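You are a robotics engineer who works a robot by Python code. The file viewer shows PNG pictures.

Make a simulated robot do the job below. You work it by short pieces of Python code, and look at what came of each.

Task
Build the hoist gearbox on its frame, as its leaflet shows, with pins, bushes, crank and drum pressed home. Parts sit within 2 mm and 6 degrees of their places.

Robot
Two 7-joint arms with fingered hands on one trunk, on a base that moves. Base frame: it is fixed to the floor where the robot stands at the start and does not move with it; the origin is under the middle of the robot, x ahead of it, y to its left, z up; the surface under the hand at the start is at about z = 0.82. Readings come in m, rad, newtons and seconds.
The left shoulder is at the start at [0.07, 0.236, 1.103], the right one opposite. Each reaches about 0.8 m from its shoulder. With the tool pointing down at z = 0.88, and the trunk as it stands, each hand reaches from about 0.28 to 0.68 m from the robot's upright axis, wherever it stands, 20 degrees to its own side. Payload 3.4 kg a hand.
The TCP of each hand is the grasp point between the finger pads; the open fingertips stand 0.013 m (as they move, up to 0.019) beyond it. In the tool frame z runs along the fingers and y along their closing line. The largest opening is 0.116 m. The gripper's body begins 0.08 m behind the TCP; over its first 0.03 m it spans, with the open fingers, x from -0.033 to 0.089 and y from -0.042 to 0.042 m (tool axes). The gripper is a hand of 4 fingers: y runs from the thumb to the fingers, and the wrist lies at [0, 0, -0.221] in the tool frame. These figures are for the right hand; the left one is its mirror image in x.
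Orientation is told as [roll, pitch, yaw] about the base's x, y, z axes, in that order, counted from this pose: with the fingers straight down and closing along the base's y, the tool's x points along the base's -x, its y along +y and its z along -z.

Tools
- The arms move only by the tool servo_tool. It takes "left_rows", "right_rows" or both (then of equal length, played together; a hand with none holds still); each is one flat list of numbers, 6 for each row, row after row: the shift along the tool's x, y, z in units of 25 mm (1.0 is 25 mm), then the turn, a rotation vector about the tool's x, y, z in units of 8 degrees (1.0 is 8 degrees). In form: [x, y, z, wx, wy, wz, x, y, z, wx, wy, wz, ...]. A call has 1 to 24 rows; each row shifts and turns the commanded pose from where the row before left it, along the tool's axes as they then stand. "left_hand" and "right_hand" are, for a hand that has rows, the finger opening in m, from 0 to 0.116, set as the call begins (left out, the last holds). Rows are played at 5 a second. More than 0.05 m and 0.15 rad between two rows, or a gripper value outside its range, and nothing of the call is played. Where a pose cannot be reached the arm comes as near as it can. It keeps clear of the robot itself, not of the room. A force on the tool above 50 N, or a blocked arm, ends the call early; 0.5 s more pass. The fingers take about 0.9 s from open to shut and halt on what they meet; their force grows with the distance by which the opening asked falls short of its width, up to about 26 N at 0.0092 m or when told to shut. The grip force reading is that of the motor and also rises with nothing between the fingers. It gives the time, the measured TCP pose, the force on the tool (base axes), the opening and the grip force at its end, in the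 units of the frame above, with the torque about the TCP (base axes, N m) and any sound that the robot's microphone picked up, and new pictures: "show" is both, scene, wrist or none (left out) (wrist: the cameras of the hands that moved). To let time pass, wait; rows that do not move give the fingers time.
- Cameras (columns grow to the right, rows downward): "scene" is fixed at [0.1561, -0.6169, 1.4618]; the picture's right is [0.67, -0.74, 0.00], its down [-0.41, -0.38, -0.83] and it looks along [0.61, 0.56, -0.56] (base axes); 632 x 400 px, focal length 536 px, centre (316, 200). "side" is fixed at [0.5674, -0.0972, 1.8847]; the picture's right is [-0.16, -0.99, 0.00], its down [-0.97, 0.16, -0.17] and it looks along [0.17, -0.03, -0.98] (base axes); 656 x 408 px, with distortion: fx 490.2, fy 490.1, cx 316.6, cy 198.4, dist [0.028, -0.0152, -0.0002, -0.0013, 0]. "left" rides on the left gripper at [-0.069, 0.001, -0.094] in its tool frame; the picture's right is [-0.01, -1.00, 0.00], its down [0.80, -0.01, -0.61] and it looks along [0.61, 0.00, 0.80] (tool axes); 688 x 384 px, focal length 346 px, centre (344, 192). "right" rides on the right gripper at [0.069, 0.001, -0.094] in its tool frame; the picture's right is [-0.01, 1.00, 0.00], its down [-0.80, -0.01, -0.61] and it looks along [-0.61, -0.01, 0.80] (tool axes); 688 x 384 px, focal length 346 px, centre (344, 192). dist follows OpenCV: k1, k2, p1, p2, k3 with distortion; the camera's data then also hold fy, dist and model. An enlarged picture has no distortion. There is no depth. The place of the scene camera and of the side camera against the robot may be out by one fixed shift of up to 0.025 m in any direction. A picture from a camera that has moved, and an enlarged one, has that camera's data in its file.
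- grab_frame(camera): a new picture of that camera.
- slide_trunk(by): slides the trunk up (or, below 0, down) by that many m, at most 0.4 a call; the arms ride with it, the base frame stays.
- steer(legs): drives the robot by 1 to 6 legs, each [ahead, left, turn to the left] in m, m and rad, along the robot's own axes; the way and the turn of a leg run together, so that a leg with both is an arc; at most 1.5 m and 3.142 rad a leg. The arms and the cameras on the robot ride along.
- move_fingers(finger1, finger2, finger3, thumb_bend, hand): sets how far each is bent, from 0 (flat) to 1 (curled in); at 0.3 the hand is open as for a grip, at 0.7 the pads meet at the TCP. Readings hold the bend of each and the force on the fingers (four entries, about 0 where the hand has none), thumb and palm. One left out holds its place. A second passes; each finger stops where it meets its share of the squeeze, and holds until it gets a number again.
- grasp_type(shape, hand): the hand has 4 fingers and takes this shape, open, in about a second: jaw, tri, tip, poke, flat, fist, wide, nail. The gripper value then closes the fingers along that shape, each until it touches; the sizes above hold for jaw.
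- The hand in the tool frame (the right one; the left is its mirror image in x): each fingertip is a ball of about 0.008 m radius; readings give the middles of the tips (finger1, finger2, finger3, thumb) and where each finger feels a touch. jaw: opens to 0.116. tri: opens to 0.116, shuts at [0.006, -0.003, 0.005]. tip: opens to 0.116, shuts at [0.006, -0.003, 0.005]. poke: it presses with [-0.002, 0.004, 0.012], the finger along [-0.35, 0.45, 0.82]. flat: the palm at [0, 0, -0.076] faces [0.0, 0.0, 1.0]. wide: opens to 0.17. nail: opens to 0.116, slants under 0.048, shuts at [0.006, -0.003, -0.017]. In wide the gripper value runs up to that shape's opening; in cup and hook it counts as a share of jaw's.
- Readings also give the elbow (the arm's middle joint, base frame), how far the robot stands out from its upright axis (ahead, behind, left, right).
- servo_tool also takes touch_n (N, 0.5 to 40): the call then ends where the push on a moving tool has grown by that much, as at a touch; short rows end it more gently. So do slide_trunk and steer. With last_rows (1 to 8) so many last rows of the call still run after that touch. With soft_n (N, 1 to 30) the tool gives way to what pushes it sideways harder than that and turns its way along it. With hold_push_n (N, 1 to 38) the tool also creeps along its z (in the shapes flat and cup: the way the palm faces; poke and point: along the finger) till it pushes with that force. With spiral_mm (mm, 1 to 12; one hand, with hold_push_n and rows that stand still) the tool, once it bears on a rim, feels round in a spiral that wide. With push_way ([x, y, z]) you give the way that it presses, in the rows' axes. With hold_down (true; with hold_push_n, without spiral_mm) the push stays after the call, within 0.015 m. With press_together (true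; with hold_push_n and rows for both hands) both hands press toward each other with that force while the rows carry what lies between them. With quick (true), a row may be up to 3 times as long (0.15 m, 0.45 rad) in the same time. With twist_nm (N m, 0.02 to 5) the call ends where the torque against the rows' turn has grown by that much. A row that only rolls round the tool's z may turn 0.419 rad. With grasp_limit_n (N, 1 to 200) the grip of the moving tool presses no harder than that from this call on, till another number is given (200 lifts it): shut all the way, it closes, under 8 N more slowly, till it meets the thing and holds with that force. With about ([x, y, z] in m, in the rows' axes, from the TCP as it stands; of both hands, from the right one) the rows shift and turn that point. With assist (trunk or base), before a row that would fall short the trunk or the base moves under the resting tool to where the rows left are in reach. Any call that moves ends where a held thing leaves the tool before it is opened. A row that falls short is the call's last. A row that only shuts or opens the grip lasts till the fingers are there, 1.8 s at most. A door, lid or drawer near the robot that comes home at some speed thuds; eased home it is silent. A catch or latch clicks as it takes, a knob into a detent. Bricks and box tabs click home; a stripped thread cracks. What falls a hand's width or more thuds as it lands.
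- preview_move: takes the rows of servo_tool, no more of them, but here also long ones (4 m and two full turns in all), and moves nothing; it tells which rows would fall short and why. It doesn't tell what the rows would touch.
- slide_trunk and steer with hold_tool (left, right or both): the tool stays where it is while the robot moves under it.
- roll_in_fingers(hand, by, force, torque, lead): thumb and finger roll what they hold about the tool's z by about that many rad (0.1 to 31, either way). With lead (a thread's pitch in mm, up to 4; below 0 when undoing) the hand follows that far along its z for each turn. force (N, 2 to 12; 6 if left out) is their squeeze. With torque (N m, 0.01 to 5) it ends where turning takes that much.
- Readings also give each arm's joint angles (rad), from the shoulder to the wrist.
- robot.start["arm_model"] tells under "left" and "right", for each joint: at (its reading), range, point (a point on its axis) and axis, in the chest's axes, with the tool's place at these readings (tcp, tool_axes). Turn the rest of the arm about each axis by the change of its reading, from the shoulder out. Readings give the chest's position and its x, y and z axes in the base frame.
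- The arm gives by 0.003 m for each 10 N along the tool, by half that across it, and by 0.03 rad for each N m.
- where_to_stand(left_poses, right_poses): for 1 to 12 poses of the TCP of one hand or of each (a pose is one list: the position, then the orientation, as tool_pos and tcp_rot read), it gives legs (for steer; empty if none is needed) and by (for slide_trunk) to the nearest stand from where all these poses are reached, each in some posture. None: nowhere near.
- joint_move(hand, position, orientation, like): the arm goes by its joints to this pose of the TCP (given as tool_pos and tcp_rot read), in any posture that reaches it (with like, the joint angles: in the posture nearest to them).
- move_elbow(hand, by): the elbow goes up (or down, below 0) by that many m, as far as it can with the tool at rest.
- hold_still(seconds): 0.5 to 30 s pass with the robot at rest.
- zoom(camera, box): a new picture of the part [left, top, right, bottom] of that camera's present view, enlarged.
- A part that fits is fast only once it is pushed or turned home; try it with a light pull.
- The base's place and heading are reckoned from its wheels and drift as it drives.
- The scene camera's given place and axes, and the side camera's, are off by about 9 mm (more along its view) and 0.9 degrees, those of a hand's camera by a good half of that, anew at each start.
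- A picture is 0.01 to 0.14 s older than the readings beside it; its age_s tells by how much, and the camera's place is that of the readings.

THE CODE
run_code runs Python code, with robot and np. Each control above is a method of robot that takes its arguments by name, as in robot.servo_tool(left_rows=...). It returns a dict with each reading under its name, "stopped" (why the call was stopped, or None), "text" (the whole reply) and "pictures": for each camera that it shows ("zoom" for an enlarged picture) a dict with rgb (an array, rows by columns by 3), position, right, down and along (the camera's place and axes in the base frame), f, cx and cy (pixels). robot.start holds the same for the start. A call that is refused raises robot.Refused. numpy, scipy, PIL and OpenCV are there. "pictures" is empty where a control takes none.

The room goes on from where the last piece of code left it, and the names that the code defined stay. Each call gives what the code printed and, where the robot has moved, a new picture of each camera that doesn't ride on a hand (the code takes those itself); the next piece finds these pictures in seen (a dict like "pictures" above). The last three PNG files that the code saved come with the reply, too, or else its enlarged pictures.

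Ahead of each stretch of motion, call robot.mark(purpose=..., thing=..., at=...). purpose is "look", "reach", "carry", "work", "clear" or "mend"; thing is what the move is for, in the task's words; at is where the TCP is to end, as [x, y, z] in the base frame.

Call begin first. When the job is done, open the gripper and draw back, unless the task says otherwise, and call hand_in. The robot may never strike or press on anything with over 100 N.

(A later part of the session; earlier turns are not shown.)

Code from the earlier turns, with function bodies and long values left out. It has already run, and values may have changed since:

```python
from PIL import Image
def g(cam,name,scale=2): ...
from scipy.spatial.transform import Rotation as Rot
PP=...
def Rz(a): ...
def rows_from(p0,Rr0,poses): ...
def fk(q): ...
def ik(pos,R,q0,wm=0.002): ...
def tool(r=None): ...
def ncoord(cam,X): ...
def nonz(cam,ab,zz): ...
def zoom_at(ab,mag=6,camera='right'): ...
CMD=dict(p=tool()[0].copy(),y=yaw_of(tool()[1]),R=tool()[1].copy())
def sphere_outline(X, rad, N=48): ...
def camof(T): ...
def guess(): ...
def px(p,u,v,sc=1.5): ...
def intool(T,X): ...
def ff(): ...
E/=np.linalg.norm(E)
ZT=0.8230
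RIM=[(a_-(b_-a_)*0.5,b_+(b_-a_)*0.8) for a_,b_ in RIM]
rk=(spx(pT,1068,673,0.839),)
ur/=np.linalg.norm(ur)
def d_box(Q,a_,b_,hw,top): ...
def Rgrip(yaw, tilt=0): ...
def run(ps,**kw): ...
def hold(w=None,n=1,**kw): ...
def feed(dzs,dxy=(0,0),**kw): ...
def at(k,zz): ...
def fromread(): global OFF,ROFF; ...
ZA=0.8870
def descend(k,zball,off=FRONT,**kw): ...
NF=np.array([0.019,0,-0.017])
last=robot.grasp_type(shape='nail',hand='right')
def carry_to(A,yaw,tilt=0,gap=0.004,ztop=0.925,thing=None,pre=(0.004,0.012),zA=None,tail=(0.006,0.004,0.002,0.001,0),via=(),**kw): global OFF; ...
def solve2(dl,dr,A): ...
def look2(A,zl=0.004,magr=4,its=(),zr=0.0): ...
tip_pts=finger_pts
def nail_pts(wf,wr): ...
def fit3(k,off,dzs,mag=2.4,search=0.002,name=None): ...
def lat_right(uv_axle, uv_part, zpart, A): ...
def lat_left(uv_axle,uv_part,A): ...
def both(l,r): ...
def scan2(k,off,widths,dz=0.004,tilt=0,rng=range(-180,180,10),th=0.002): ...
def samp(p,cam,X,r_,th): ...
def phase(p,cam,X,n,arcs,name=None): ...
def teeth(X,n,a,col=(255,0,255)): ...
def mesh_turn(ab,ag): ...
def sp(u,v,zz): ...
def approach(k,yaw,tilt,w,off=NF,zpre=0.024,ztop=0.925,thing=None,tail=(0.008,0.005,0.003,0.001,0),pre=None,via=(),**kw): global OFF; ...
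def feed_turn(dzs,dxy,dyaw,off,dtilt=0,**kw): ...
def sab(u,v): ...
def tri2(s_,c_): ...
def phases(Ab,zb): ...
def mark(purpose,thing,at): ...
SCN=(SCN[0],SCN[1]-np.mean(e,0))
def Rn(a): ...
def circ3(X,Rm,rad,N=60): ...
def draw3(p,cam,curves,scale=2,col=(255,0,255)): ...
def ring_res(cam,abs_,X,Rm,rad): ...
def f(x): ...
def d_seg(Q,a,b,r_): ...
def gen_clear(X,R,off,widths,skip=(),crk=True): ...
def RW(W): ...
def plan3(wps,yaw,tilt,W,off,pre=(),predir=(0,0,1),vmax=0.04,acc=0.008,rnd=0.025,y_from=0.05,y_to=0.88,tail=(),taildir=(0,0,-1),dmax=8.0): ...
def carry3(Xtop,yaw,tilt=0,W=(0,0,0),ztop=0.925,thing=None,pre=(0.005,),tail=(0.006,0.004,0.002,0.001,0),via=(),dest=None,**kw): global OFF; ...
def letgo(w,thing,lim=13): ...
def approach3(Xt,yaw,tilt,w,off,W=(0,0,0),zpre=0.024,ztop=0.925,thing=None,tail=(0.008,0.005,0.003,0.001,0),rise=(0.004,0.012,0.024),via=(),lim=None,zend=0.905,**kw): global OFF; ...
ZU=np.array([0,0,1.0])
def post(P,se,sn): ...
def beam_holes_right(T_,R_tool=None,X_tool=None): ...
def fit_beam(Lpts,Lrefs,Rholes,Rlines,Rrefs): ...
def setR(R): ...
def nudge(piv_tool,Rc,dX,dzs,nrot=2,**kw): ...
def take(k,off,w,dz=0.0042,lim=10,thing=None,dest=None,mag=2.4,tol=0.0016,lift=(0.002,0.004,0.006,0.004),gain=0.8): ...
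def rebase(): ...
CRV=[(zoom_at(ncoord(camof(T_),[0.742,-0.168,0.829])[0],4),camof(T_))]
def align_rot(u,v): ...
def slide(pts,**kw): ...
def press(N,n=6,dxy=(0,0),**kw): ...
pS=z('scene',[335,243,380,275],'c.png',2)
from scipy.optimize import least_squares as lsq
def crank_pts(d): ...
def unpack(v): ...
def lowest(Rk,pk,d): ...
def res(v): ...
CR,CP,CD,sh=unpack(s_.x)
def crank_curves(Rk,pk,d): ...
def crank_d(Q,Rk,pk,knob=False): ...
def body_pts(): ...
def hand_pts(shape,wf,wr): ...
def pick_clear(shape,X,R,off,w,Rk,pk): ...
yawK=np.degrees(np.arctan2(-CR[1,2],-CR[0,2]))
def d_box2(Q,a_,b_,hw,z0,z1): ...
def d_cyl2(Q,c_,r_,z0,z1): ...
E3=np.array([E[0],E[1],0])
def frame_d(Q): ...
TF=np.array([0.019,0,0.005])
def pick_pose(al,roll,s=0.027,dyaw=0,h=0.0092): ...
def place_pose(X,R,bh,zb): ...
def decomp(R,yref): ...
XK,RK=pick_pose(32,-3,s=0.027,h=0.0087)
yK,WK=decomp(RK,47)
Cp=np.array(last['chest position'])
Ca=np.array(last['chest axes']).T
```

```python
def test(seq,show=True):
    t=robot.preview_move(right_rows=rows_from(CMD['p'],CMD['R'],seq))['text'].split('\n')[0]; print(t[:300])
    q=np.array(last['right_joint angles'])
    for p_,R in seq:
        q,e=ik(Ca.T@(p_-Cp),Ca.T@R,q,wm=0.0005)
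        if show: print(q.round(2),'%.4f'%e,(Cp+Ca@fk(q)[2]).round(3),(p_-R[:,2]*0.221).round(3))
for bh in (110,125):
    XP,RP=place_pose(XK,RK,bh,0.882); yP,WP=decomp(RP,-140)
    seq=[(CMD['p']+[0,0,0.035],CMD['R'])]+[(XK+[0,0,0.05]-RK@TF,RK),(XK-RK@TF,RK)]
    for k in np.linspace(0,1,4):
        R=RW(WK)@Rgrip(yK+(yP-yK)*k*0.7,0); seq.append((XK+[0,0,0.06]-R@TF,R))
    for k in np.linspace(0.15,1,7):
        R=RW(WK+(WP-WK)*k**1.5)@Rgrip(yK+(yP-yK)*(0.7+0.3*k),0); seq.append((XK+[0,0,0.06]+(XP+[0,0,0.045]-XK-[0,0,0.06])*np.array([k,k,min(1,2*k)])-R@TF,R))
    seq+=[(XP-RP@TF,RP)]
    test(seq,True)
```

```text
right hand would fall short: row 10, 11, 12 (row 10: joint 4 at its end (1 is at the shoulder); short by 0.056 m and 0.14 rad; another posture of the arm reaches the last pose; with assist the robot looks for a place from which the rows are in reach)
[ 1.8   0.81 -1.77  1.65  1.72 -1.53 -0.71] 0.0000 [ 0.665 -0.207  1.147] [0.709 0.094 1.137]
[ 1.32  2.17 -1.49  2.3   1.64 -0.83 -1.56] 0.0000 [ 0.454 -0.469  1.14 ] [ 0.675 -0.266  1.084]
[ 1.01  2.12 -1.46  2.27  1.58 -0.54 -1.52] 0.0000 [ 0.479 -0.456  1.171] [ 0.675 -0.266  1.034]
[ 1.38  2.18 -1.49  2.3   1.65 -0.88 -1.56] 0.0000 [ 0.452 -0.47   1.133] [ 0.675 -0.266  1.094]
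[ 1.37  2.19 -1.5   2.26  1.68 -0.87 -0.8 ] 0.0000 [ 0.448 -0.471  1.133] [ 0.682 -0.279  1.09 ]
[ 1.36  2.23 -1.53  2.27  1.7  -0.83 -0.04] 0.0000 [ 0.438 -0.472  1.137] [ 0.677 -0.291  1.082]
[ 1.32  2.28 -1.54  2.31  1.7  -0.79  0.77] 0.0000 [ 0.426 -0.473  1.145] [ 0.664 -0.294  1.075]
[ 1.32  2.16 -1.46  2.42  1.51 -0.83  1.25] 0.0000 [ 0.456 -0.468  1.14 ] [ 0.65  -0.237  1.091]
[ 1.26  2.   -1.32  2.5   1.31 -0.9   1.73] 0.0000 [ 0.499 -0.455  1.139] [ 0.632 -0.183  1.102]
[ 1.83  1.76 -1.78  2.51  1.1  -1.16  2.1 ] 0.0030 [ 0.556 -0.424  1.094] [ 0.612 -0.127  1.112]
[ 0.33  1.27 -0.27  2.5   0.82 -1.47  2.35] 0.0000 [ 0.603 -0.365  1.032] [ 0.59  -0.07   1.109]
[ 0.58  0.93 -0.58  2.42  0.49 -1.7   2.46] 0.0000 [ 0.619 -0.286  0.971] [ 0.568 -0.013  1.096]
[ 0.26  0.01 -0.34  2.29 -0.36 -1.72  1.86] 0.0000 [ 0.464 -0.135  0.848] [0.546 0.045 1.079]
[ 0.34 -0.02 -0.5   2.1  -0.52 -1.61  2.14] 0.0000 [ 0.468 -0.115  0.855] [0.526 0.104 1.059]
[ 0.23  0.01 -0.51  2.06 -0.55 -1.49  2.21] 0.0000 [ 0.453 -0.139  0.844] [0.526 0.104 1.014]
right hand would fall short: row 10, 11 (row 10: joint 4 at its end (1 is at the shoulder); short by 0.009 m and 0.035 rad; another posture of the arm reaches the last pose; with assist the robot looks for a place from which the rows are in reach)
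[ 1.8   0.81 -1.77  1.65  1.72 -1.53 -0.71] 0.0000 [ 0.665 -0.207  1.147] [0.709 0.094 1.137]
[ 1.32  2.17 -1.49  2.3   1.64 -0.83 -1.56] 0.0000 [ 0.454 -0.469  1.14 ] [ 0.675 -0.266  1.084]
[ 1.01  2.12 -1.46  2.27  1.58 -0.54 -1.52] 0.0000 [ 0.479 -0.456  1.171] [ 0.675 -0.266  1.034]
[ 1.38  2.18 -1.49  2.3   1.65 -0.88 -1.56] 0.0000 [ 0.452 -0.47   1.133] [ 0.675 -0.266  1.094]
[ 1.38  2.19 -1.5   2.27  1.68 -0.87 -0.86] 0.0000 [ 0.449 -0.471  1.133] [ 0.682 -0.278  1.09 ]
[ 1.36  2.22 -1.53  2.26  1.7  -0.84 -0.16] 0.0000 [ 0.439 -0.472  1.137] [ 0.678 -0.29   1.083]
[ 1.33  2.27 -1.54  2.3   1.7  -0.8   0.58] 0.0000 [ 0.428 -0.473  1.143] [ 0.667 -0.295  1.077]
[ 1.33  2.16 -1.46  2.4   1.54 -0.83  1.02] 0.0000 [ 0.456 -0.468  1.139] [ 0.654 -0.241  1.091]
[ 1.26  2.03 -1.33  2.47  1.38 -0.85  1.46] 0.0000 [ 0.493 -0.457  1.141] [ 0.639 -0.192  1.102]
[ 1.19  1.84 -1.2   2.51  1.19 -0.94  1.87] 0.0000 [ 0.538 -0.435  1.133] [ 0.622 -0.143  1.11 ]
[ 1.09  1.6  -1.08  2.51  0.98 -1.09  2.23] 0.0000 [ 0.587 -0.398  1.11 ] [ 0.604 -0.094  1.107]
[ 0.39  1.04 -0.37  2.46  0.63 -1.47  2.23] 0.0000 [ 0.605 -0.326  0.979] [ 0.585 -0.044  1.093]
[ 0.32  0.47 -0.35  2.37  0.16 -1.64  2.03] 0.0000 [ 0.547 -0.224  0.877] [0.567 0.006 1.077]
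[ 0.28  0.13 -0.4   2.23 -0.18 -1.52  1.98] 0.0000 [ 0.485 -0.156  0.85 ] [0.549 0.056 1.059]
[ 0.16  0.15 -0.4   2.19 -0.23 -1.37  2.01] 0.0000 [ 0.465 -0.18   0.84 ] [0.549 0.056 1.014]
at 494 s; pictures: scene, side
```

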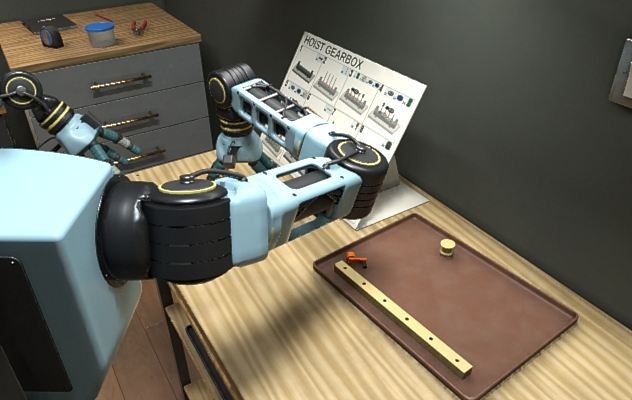

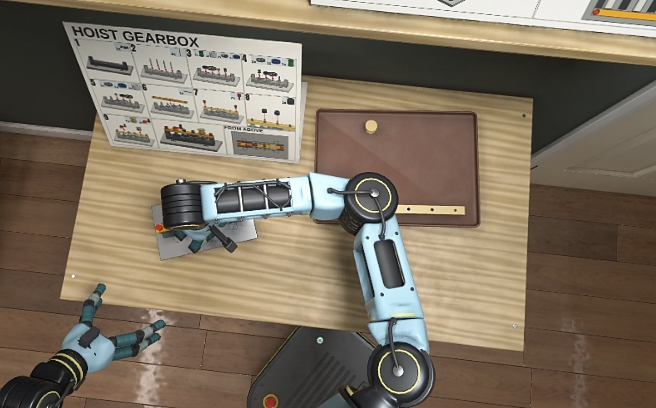

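```python
from scipy.interpolate import PchipInterpolator
def spline(keys,off,vmax=0.035,dmax=8.0,ramp=3):
    # keys: (X of the tool point off, yaw, W); returns rows as run() takes them
    K_=np.array([[*X,np.radians(y),*W] for X,y,W in keys]); d=np.diff(K_,axis=0)
    u=np.r_[0,np.cumsum(np.maximum(np.linalg.norm(d[:,:3],axis=1)/0.02,np.linalg.norm(d[:,3:],axis=1)/0.14))]
    f=PchipInterpolator(u,K_); uu=np.linspace(0,u[-1],600); V_=f(uu)
    Rs=[RW(v[4:])@Rgrip(np.degrees(v[3]),0) for v in V_]; Ps=np.array([v[:3]-R@off for v,R in zip(V_,Rs)])
    c=np.r_[0,np.cumsum([max(np.linalg.norm(Ps[i+1]-Ps[i])/vmax,np.degrees(Rot.from_matrix(Rs[i].T@Rs[i+1]).magnitude())/dmax,1e-6) for i in range(599)])]
    for N in range(1,200):
        w=np.array([min(1,(i+1)/ramp,(N-i)/(ramp+1)) for i in range(N)])
        if w.sum()>=c[-1]: break
    out=[]
    for s in np.cumsum(w)/w.sum()*c[-1]:
        v=f(np.interp(s,c,uu)); R=RW(v[4:])@Rgrip(np.degrees(v[3]),0); out.append((v[:3]-R@off,R,np.degrees(v[3]),0))
    return out
def roll_keys(X0,y0,W0,XP,yP,WP):
    yy=lambda k:y0+(yP-y0)*k
    return [(X0,y0,W0),(X0+[0,0,0.03],yy(0.08),W0),(np.array([0.745,-0.16,0.915]),yy(0.35),W0*0.9),(np.array([0.735,-0.06,0.945]),yy(0.65),W0*0.8),
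            (np.array([0.72,0.07,0.955]),yy(0.88),W0*0.65+WP*0.2),(np.array([XP[0]+0.002,XP[1]-0.03,0.955]),yy(0.98),W0*0.2+WP*0.8),(XP+[0,0,0.022],yP,WP),(XP,yP,WP)]
XP,RP=place_pose(XK,RK,125,ZA+0.005); yP,WP=decomp(RP,-140)
ps=spline(roll_keys(XK+[0,0,0.015],yK,WK,XP,yP,WP),TF); print(len(ps))
seq=[(CMD['p']+[0,0,0.035],CMD['R']),(XK+[0,0,0.05]-RK@TF,RK),(XK-RK@TF,RK)]+[(p_,R) for p_,R,_,_ in ps[1::2]]+[ps[-1][:2]]
test(seq[:24],True)
```

```text
29
every row is in reach
[ 1.8   0.81 -1.77  1.65  1.72 -1.53 -0.71] 0.0000 [ 0.665 -0.207  1.147] [0.709 0.094 1.137]
[ 1.32  2.17 -1.49  2.3   1.64 -0.83 -1.56] 0.0000 [ 0.454 -0.469  1.14 ] [ 0.675 -0.266  1.084]
[ 1.01  2.12 -1.46  2.27  1.58 -0.54 -1.52] 0.0000 [ 0.479 -0.456  1.171] [ 0.675 -0.266  1.034]
[ 1.22  2.16 -1.49  2.28  1.63 -0.73 -1.43] 0.0000 [ 0.461 -0.466  1.151] [ 0.677 -0.268  1.066]
[ 1.34  2.17 -1.49  2.28  1.66 -0.85 -1.18] 0.0000 [ 0.454 -0.469  1.137] [ 0.68  -0.271  1.087]
[ 1.39  2.15 -1.47  2.26  1.67 -0.93 -0.9 ] 0.0000 [ 0.46  -0.469  1.131] [ 0.687 -0.267  1.099]
[ 1.39  2.11 -1.44  2.24  1.67 -0.98 -0.6 ] 0.0000 [ 0.469 -0.466  1.129] [ 0.693 -0.259  1.109]
[ 1.39  2.08 -1.4   2.24  1.67 -1.03 -0.29] 0.0000 [ 0.478 -0.463  1.13 ] [ 0.695 -0.249  1.118]
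[ 1.34  2.03 -1.32  2.25  1.65 -1.06  0.06] 0.0000 [ 0.492 -0.458  1.133] [ 0.693 -0.229  1.128]
[ 1.24  1.95 -1.19  2.27  1.64 -1.09  0.44] 0.0000 [ 0.512 -0.449  1.14 ] [ 0.689 -0.2    1.136]
[ 1.02  1.87 -0.96  2.28  1.62 -1.1   0.84] 0.0000 [ 0.536 -0.434  1.15 ] [ 0.682 -0.166  1.142]
[ 0.64  1.8  -0.56  2.29  1.57 -1.09  1.26] 0.0000 [ 0.562 -0.414  1.158] [ 0.673 -0.13   1.145]
[ 1.22  1.53 -1.07  2.3   1.38 -1.29  1.69] 0.0000 [ 0.6   -0.385  1.106] [ 0.657 -0.088  1.144]
[ 1.4   1.34 -1.27  2.29  1.22 -1.32  2.14] 0.0000 [ 0.631 -0.342  1.098] [ 0.635 -0.04   1.138]
[ 0.85  1.04 -0.78  2.32  0.8  -1.51  2.4 ] 0.0000 [ 0.64  -0.289  1.018] [ 0.597 -0.003  1.113]
[ 0.28  0.18 -0.34  2.29 -0.07 -1.62  1.91] 0.0000 [ 0.496 -0.166  0.853] [0.559 0.035 1.072]
[ 0.21  0.14 -0.4   2.21 -0.21 -1.43  1.99] 0.0000 [ 0.473 -0.171  0.844] [0.549 0.056 1.032]
[ 0.18  0.14 -0.4   2.21 -0.22 -1.4   2.  ] 0.0000 [ 0.469 -0.175  0.842] [0.549 0.056 1.024]
at 494 s; pictures: scene, side
```

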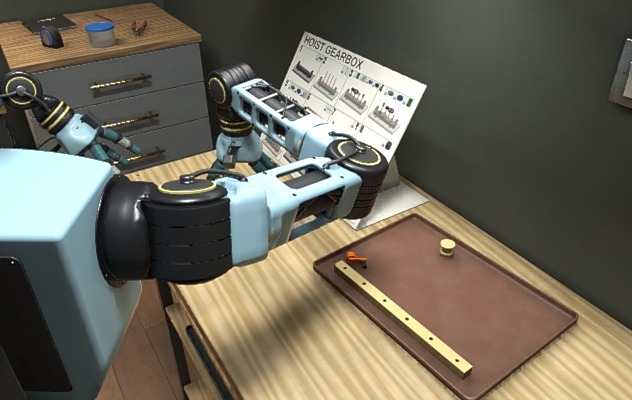

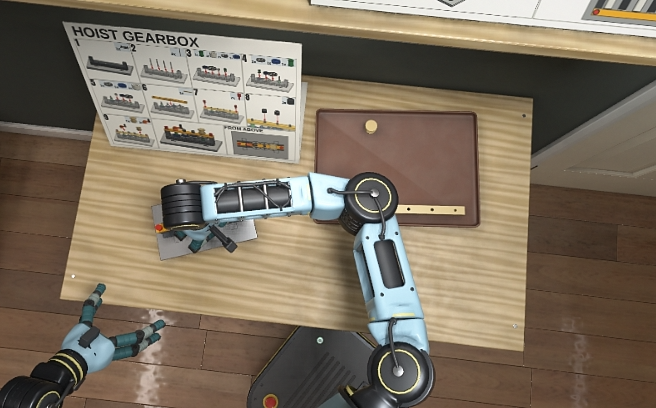

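```python
rebase(); mark('clear','black bush',tool()[0]+[0,0,0.045])
feed([-0.004,-0.009,-0.016,-0.016],quiet=True)
last=robot.grasp_type(shape='tip',hand='right'); print(last['right_fingertips'],last['right_width'],(tool()[0]-CMD['p']).round(4))
MEND=True; mark('reach','crank',XK-RK@TF)
OFFT=np.array([-0.003,-0.0016,-0.0032]); OFF=OFFT.copy()
X0=CMD['p']+CMD['R']@TF; Xa=XK-OFFT
ps=spline([(X0,CMD['y'],CMD['W']),(np.array([0.71,0.03,0.93]),40,WK*0.15),(np.array([0.735,-0.14,0.905]),45,WK*0.8),(Xa+[0,0,0.045],yK,WK),(Xa+[0,0,0.018],yK,WK)],TF)
ps.append(ps[-1]); print(len(ps))
run(ps,hand=0.012,grasp_limit_n=13); CMD['W']=WK.copy(); fromread()
T_=guess(); cam=camof(T_); pk_=zoom_at(ncoord(cam,CP+CR@[0.012,0,0.018])[0],3)
Image.fromarray(draw3(pk_,cam,crank_curves(CR,CP,CD),2,(0,255,255))).save('b.png'); g('right','a.png',2); print(last['right_elbow'])
```

```text
meas-cmd [-1.7 -0.9 -3.4]
meas-cmd [-1.7 -0.3 -5.8] [-3.  1. -2.]
[[0.0192, 0.0634, 0.0044], [-0.0182, 0.0624, 0.0056], [-0.0193, -0.0631, 0.0044], [0.0194, -0.0636, 0.0044]] 0.1133 [-0.0017 -0.0003 -0.0057]
13
clock: 500.0 ; tool_pos: [0.7486, -0.1729, 0.8606] ; tcp_rot: [0.062, -0.557, 0.781] ; force: [-0.6, -0.2, -0.3] ; moment: [0.02, -0.03, 0.01] ; width: 0.0114 ; grasp_force: 0.1 ; finger forces: [0.0, 0.0, 0.0, 0.0, 0.1, 0.1] ; fingertips: [[0.0188, 0.013, 0.005], [-0.0195, 0.0141, 0.006], [-0.0191, -0.0139, 0.0057], [0.0186, -0.0141, 0.0051]] ; joint angles: [1.121, 2.142, -1.48, 2.295, 1.58, -0.632, -1.508] ; right joints allow a turn about the tool's z of: [5.411, -1.396]
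meas-cmd [-2.5 -0.6 -7.3] [-0.  1. -3.]
[0.469, -0.4622, 1.1616]
at 500 s; pictures: scene, side, b.png, a.png
```

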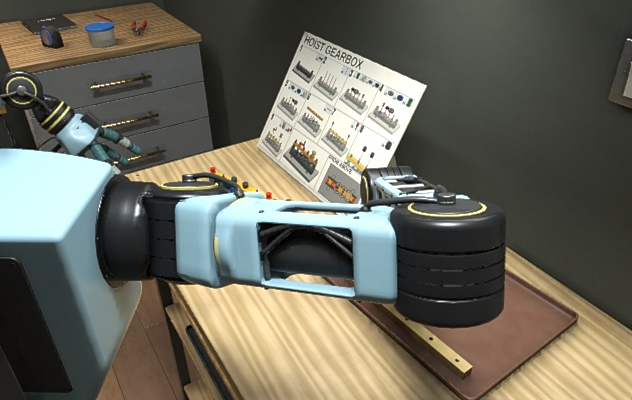

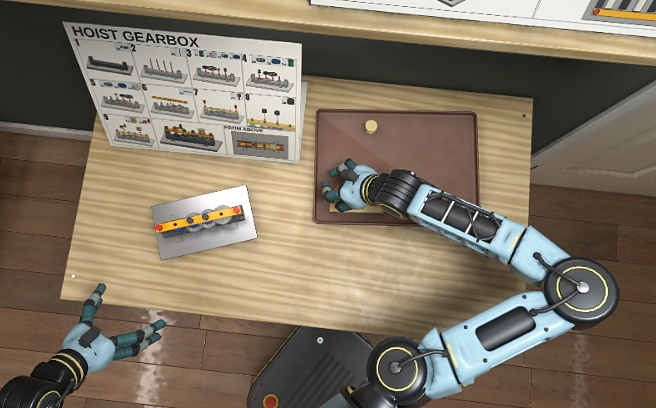

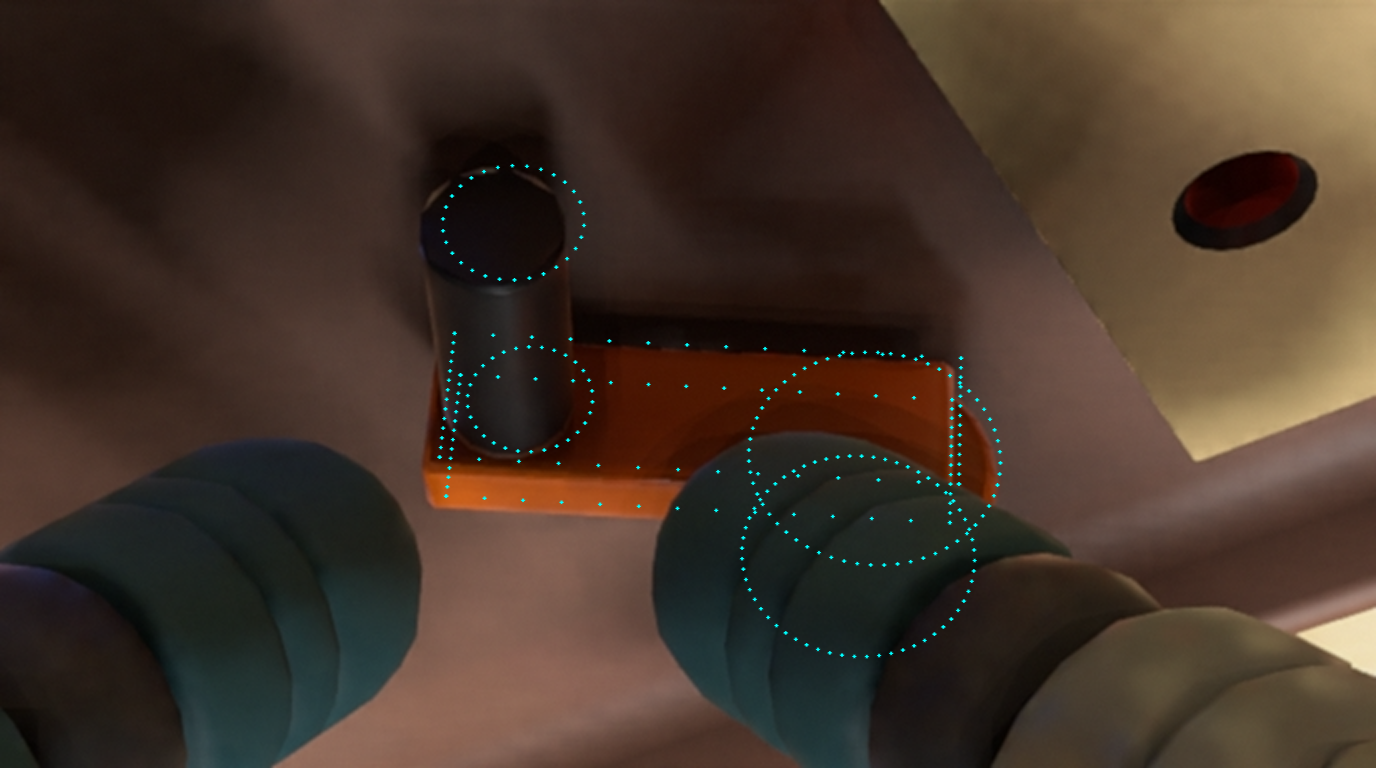

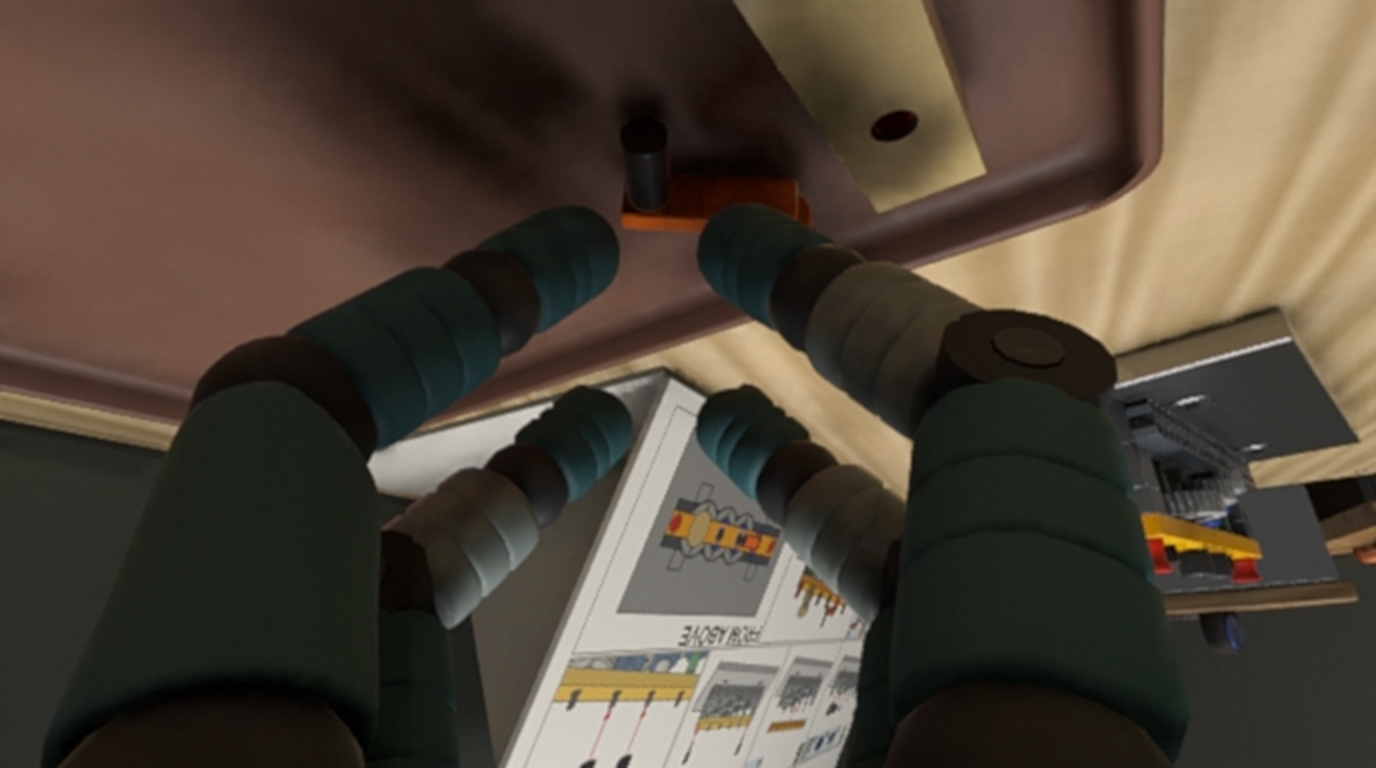

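```python
CPT=crank_pts(CD)
def hand_from(p,obs,w0=0.002):
    T_=guess(); Rr=tool()[1]
    def r(v):
        cam=camof((tool()[0]+v[:3]*1e-3,RW(v[3:]*1e-3)@Rr)); return np.r_[np.concatenate([(ncoord(cam,X)[0]-px(p,*uv,2))/0.0015 for X,uv in obs]),v[:3]*1e-3/w0,v[3:]/3]
    s=lsq(r,np.zeros(6)); print('res',s.fun.round(1),'shift',s.x.round(2)); return tool()[0]+s.x[:3]*1e-3,RW(s.x[3:]*1e-3)@Rr
cw=lambda k: CP+CR@np.array(CPT[k])
Th=hand_from(pk_,[(cw('kt'),(493,228)),(cw('fu1'),(423,467)),(cw('fu0'),(431,506)),(cw('rl1'),(950,363)),(np.array([0.7137,-0.1514,0.839]),(1197,461)),(at('pin1',0.839),(1244,200))])
print('pinch',Th[0]+Th[1]@TF,'to go',((XK-(Th[0]+Th[1]@TF))*1e3).round(2),'OFF',((Th[0]-CMD['p'])*1e3).round(2))
Image.fromarray(draw3(pk_,camof(Th),crank_curves(CR,CP,CD),2,(0,255,255))).save('b.png')
Q,rr=tip_pts(0.012,0.012); pf=zoom_at((0,-0.1),1.0)
Image.fromarray(draw3(pf,camof(Th),[sphere_outline(q,r_)@np.eye(3) if False else (Th[0]+Th[1]@q)[None] for q,r_ in zip(Q,rr)],2,(255,255,0))).save('a.png')
```

```text
res [ 0.7  0.8  0.1 -0.5 -0.2 -0.6 -1.   0.7 -0.3  1.6  0.4 -1.6 -0.2  0.4  0.3  0.5 -0.2 -0.5] shift [-0.47  0.76  0.68  1.44 -0.67 -1.38]
pinch [ 0.73832527 -0.18138214  0.84697906] to go [  0.05  -1.82 -14.58] OFF [-3.01  0.16 -6.61]
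at 500 s; pictures: b.png, a.png
```

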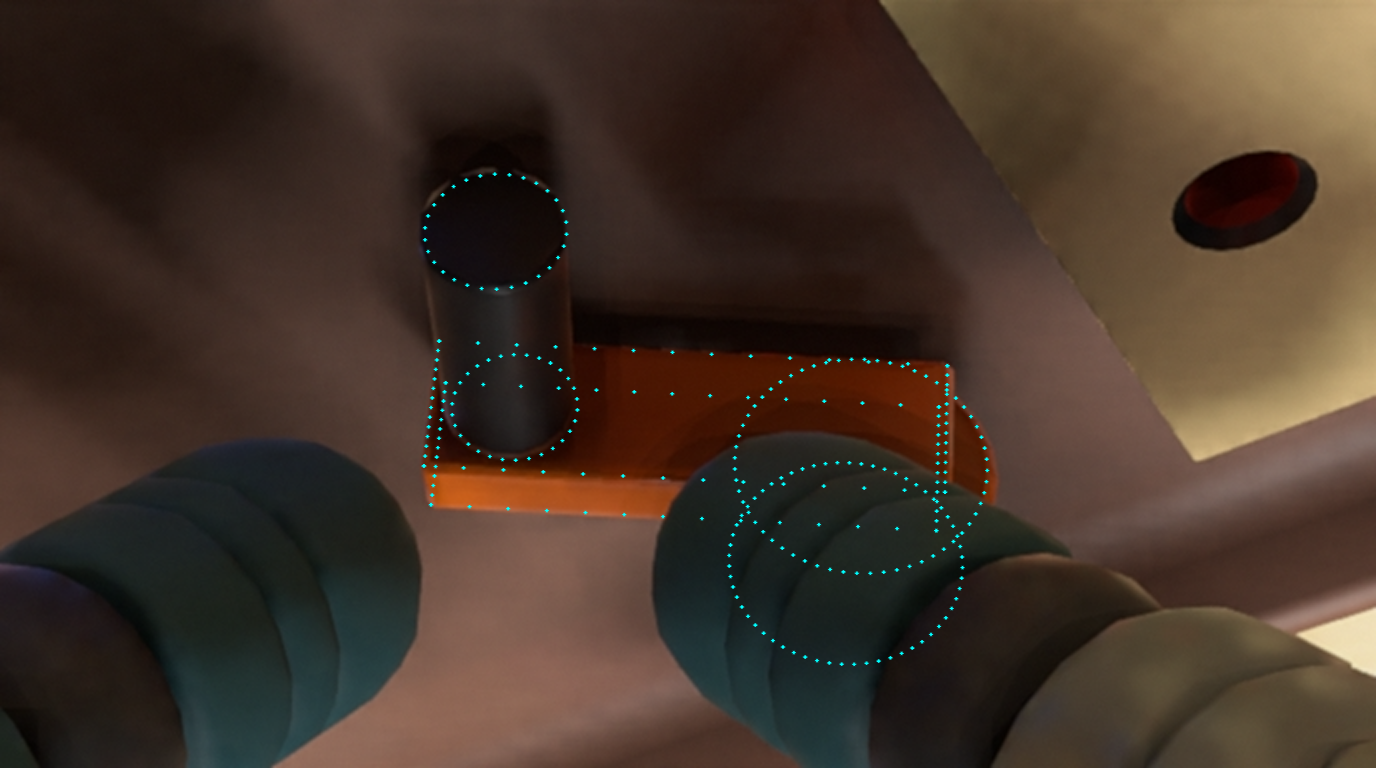

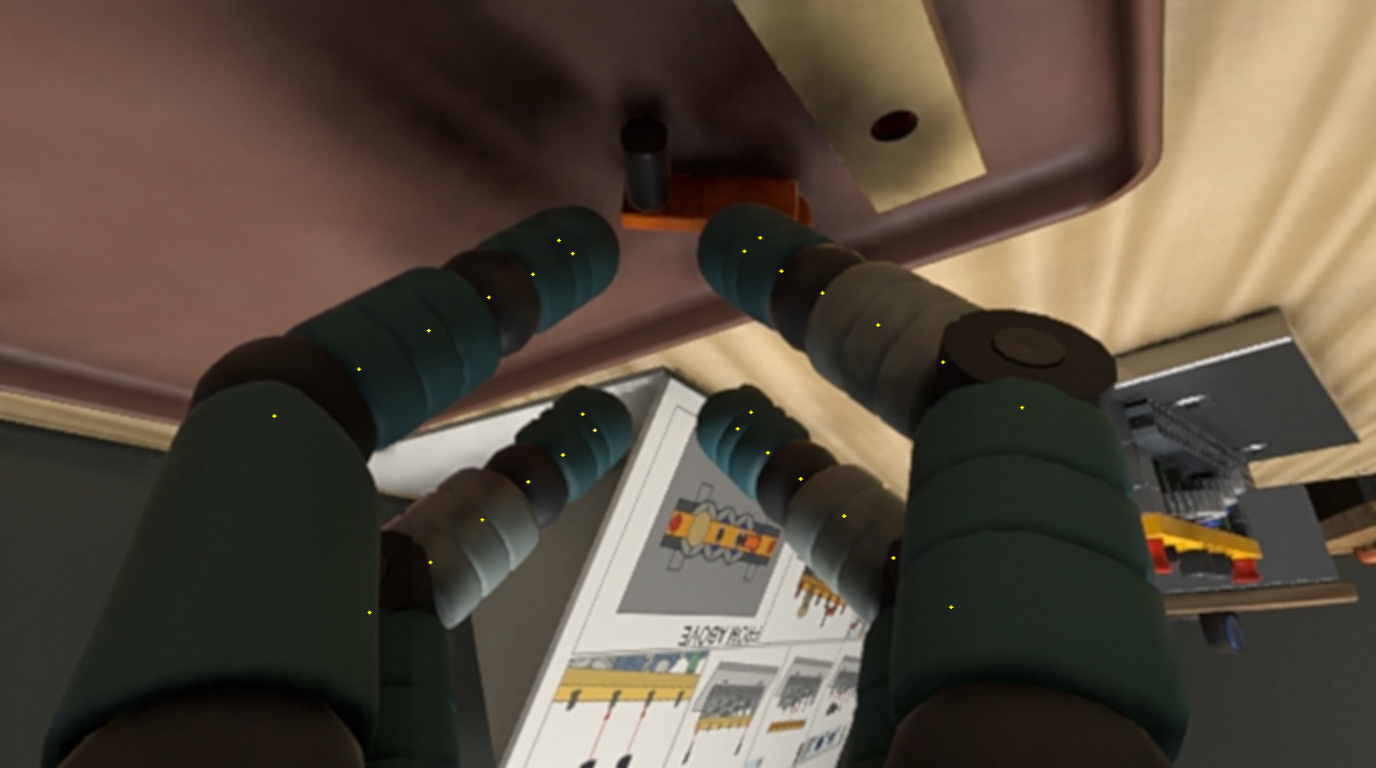

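```python
go=XK-(Th[0]+Th[1]@TF)
slide([[go[0]*f,go[1]*f,zz] for f,zz in [(0.5,0.003),(1,0.007),(1,0.0105),(1,0.0127),(1,0.0139),(1,0.0146),(1,0.0146)]],touch_n=2)
OFF=Th[0]-(CMD['p']-np.array([go[0],go[1],-0.0146])) if not last['stopped'] else tool()[0]-CMD['p']
cam=camof(guess()); pk_=zoom_at(ncoord(cam,CP+CR@[0.012,0,0.022])[0],2.6)
Image.fromarray(draw3(pk_,cam,crank_curves(CR,CP,CD),2,(0,255,255))).save('b.png'); g('right','a.png',2)
```

```text
clock: 501.3 ; tool_pos: [0.748, -0.1747, 0.8545] ; tcp_rot: [0.062, -0.557, 0.781] ; force: [-1.3, 0.1, -0.6] ; moment: [-0.03, 0.01, 0.02] ; width: 0.0114 ; grasp_force: 0.0 ; finger forces: [0.0, 0.1, 0.0, 0.0, 0.0, 0.0] ; fingertips: [[0.0188, 0.013, 0.005], [-0.0195, 0.0141, 0.006], [-0.0191, -0.0139, 0.0057], [0.0186, -0.0141, 0.0051]] ; joint angles: [1.11, 2.136, -1.496, 2.292, 1.564, -0.609, -1.506] ; right joints allow a turn about the tool's z of: [4.363, -1.396] ; stopped in row 4 (right hand): the force on the tool changed by as much as was asked; the commanded pose now lies on the row's line, as far along as the tool got
meas-cmd [-3.2 -0.6 -0. ] [-0.  1. -3.]
at 501 s; pictures: scene, side, b.png, a.png
```

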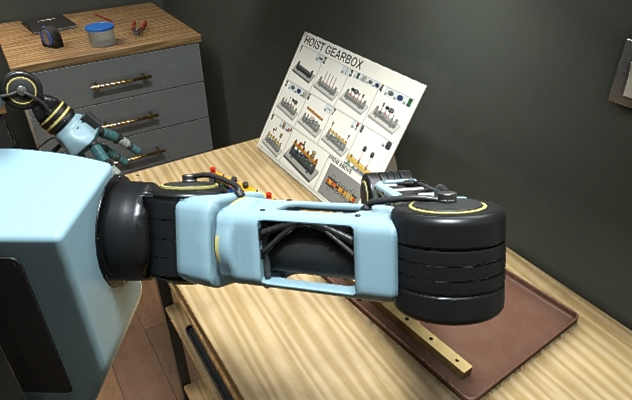

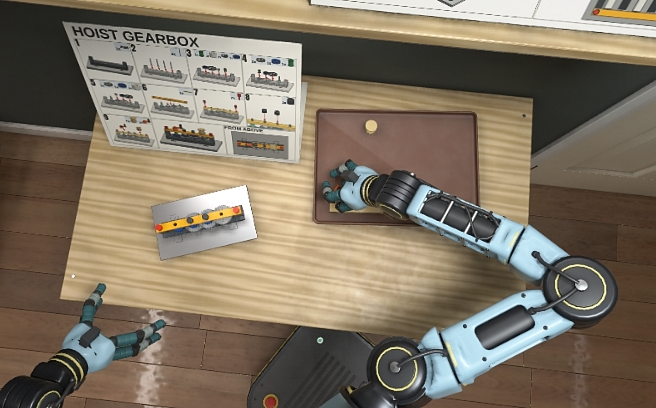

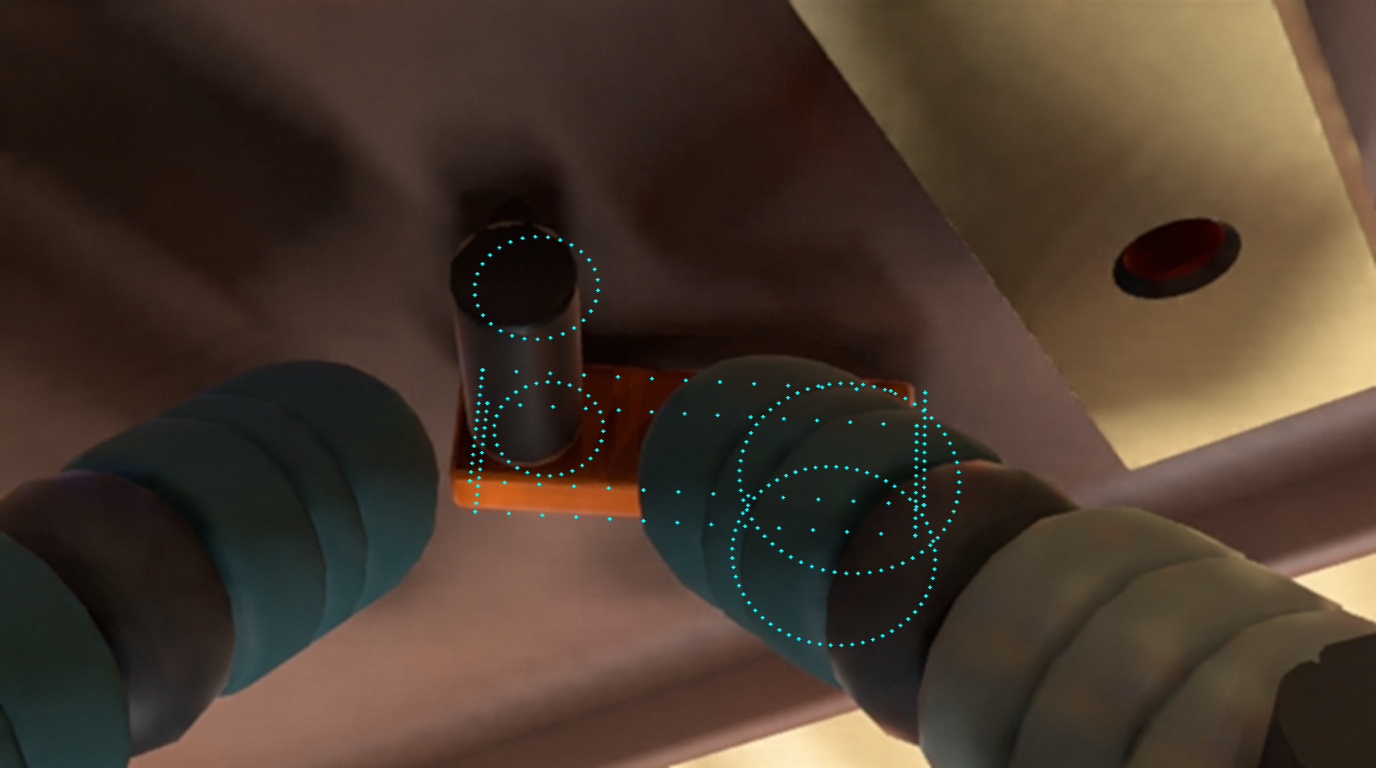

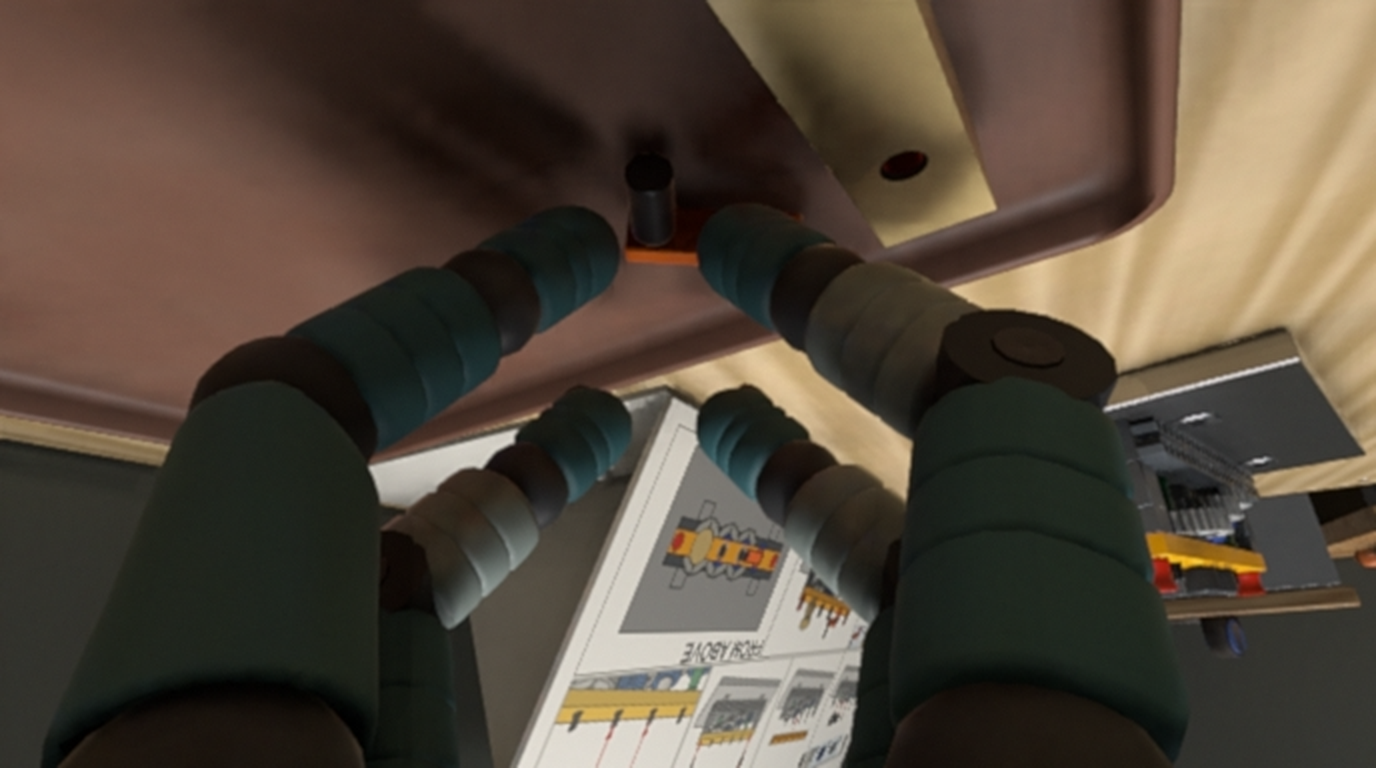

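```python
Th=hand_from(pk_,[(cw('kt'),(514,275)),(cw('fu1'),(453,470)),(cw('fu0'),(458,505)),(cw('rl1'),(912,384)),(np.array([0.7137,-0.1514,0.839]),(1130,470)),(at('pin1',0.839),(1177,258))])
go=XK-(Th[0]+Th[1]@TF); print((go*1e3).round(2)); OFF=Th[0]-CMD['p']; zz=-go[2]
slide([[go[0]*f,go[1]*f,zz*k] for f,k in [(0.7,0.25),(1,0.55),(1,0.78),(1,0.92),(1,1),(1,1)]],touch_n=3)
if last['stopped']: OFF=tool()[0]-CMD['p']
cam=camof(guess()); pk_=zoom_at(ncoord(cam,CP+CR@[0.012,0,0.022])[0],2.6)
Image.fromarray(draw3(pk_,cam,crank_curves(CR,CP,CD),2,(0,255,255))).save('b.png'); g('right','a.png',2)
```

```text
res [ 0.9  0.1 -0.3  0.4  0.  -1.  -0.7 -0.9 -0.   2.   0.  -0.6 -0.1  0.7  0.1  0.3  0.4 -0.6] shift [-0.18  1.39  0.28  0.97  1.3  -1.69]
[ 0.39 -0.65 -8.11]
clock: 502.9 ; tool_pos: [0.7482, -0.174, 0.8484] ; tcp_rot: [0.062, -0.557, 0.781] ; force: [-0.2, -0.9, -0.7] ; moment: [0.0, 0.0, -0.03] ; width: 0.0115 ; grasp_force: 0.0 ; finger forces: [0.0, 0.1, 0.0, 0.1, 0.5, 0.1] ; fingertips: [[0.0188, 0.013, 0.005], [-0.0195, 0.0141, 0.006], [-0.0191, -0.0139, 0.0057], [0.0181, -0.0131, 0.0048]] ; touch: [-, -, -, [0.0231, -0.0166, 0.0144]] ; joint angles: [1.101, 2.128, -1.51, 2.283, 1.55, -0.592, -1.503] ; right joints allow a turn about the tool's z of: [4.538, -1.396] ; stopped in row 6 (right hand): the force on the tool changed by as much as was asked; the commanded pose now lies on the row's line, as far along as the tool got
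meas-cmd [-3.4  0.8 -0. ] [-0.  1. -3.]
at 503 s; pictures: scene, side, b.png, a.png
```

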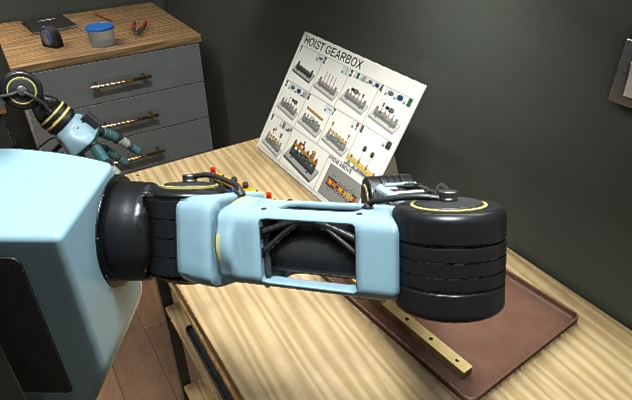

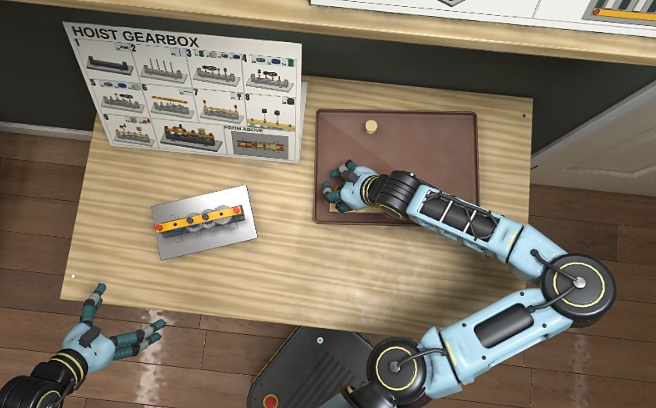

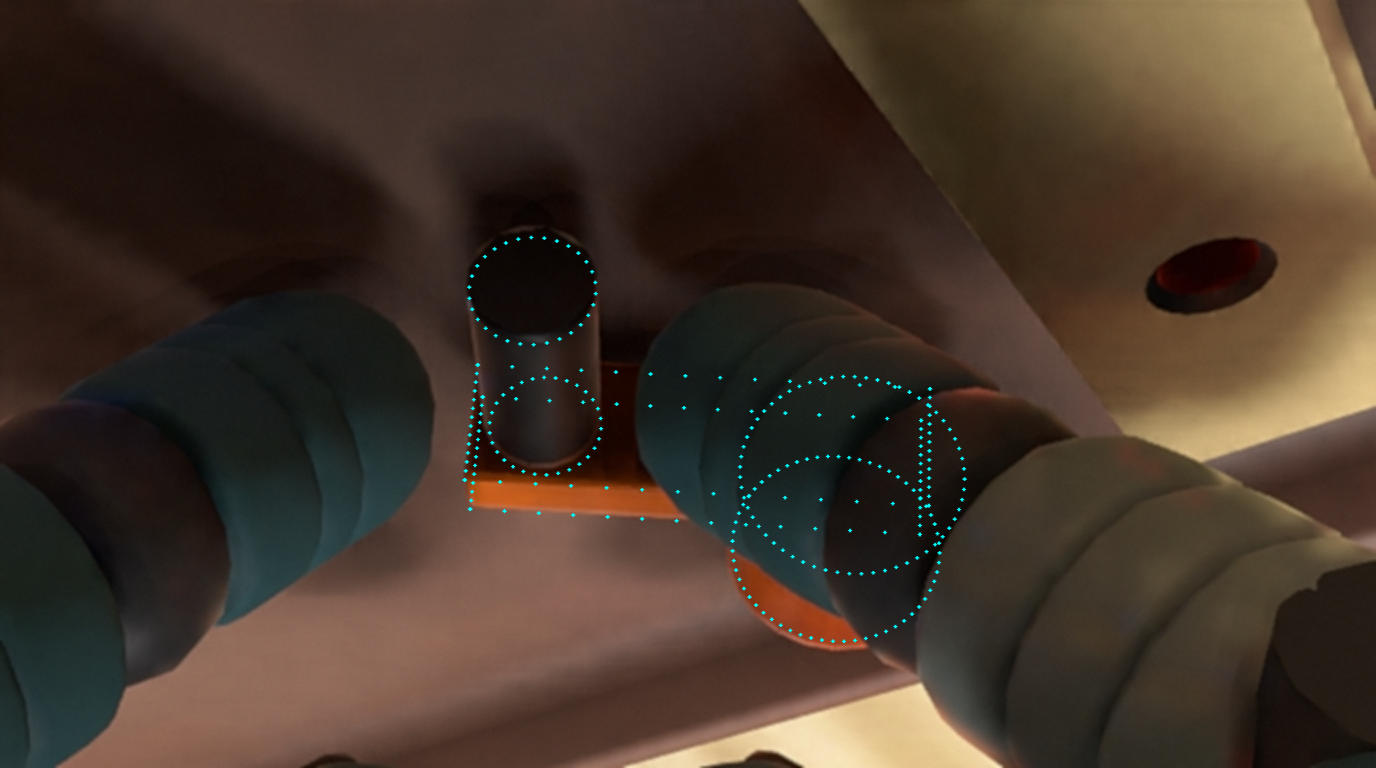

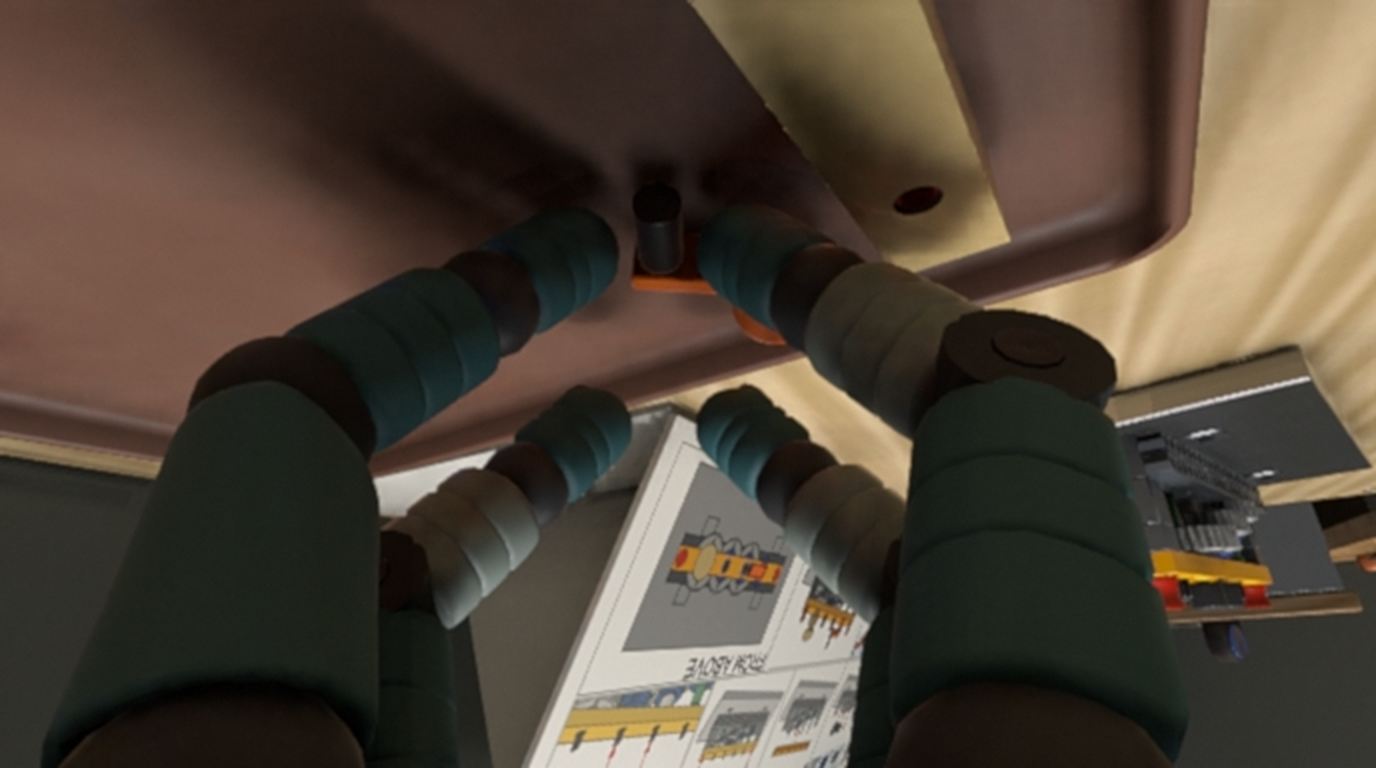

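```python
Kt=intool(guess(),CP+CR@[0.0218,0,0.027]); print('knob point in tool',(Kt*1e3).round(2))
CMD['t']=0
nudge(Kt,RW(CR[:,2]*np.radians(3)),(0,0),[0.0008,0.0006],nrot=2,quiet=True); print(last['right_force'],ff(),last.get('right_touch'))
hold(0.0,n=3,grasp_limit_n=4.5)
cam=camof(guess()); pk_=zoom_at(ncoord(cam,CP+CR@[0.012,0,0.022])[0],2.6)
Image.fromarray(draw3(pk_,cam,[],2,(0,255,255))).save('b.png')
```

```text
knob point in tool [22.01 -0.02  9.9 ]
meas-cmd [-3.6  2.   1.1] [-1. -2. -3.]
[0.4, 0.0, 2.4] [1.0, 0.1, 0.0, 0.0, 1.2, 0.0] [[0.0233, 0.0151, 0.0136], None, None, [0.0242, -0.0152, 0.0146]]
clock: 505.2 ; tool_pos: [0.7467, -0.1725, 0.8485] ; tcp_rot: [0.003, -0.559, 0.812] ; force: [-1.6, 1.0, 2.7] ; mean force: [-1.34, 1.11, 3.24] ; moment: [0.06, 0.09, 0.0] ; width: 0.0003 ; grasp_force: 4.5 ; finger forces: [6.0, 0.0, 0.0, 0.0, 3.2, 0.0] ; fingertips: [[0.019, 0.0101, 0.0049], [-0.019, 0.0062, 0.0042], [-0.0195, -0.0062, 0.0037], [0.0186, -0.0068, 0.0038]] ; touch: [[0.021, 0.0068, 0.01], -, -, [0.02, -0.0022, 0.0079]] ; joint angles: [1.082, 2.126, -1.499, 2.318, 1.422, -0.588, -1.4] ; right joints allow a turn about the tool's z of: [4.363, -1.571]
meas-cmd [-4.1  1.5  1.5] [ 2.  2. -4.]
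at 505 s; pictures: scene, side, b.png
```

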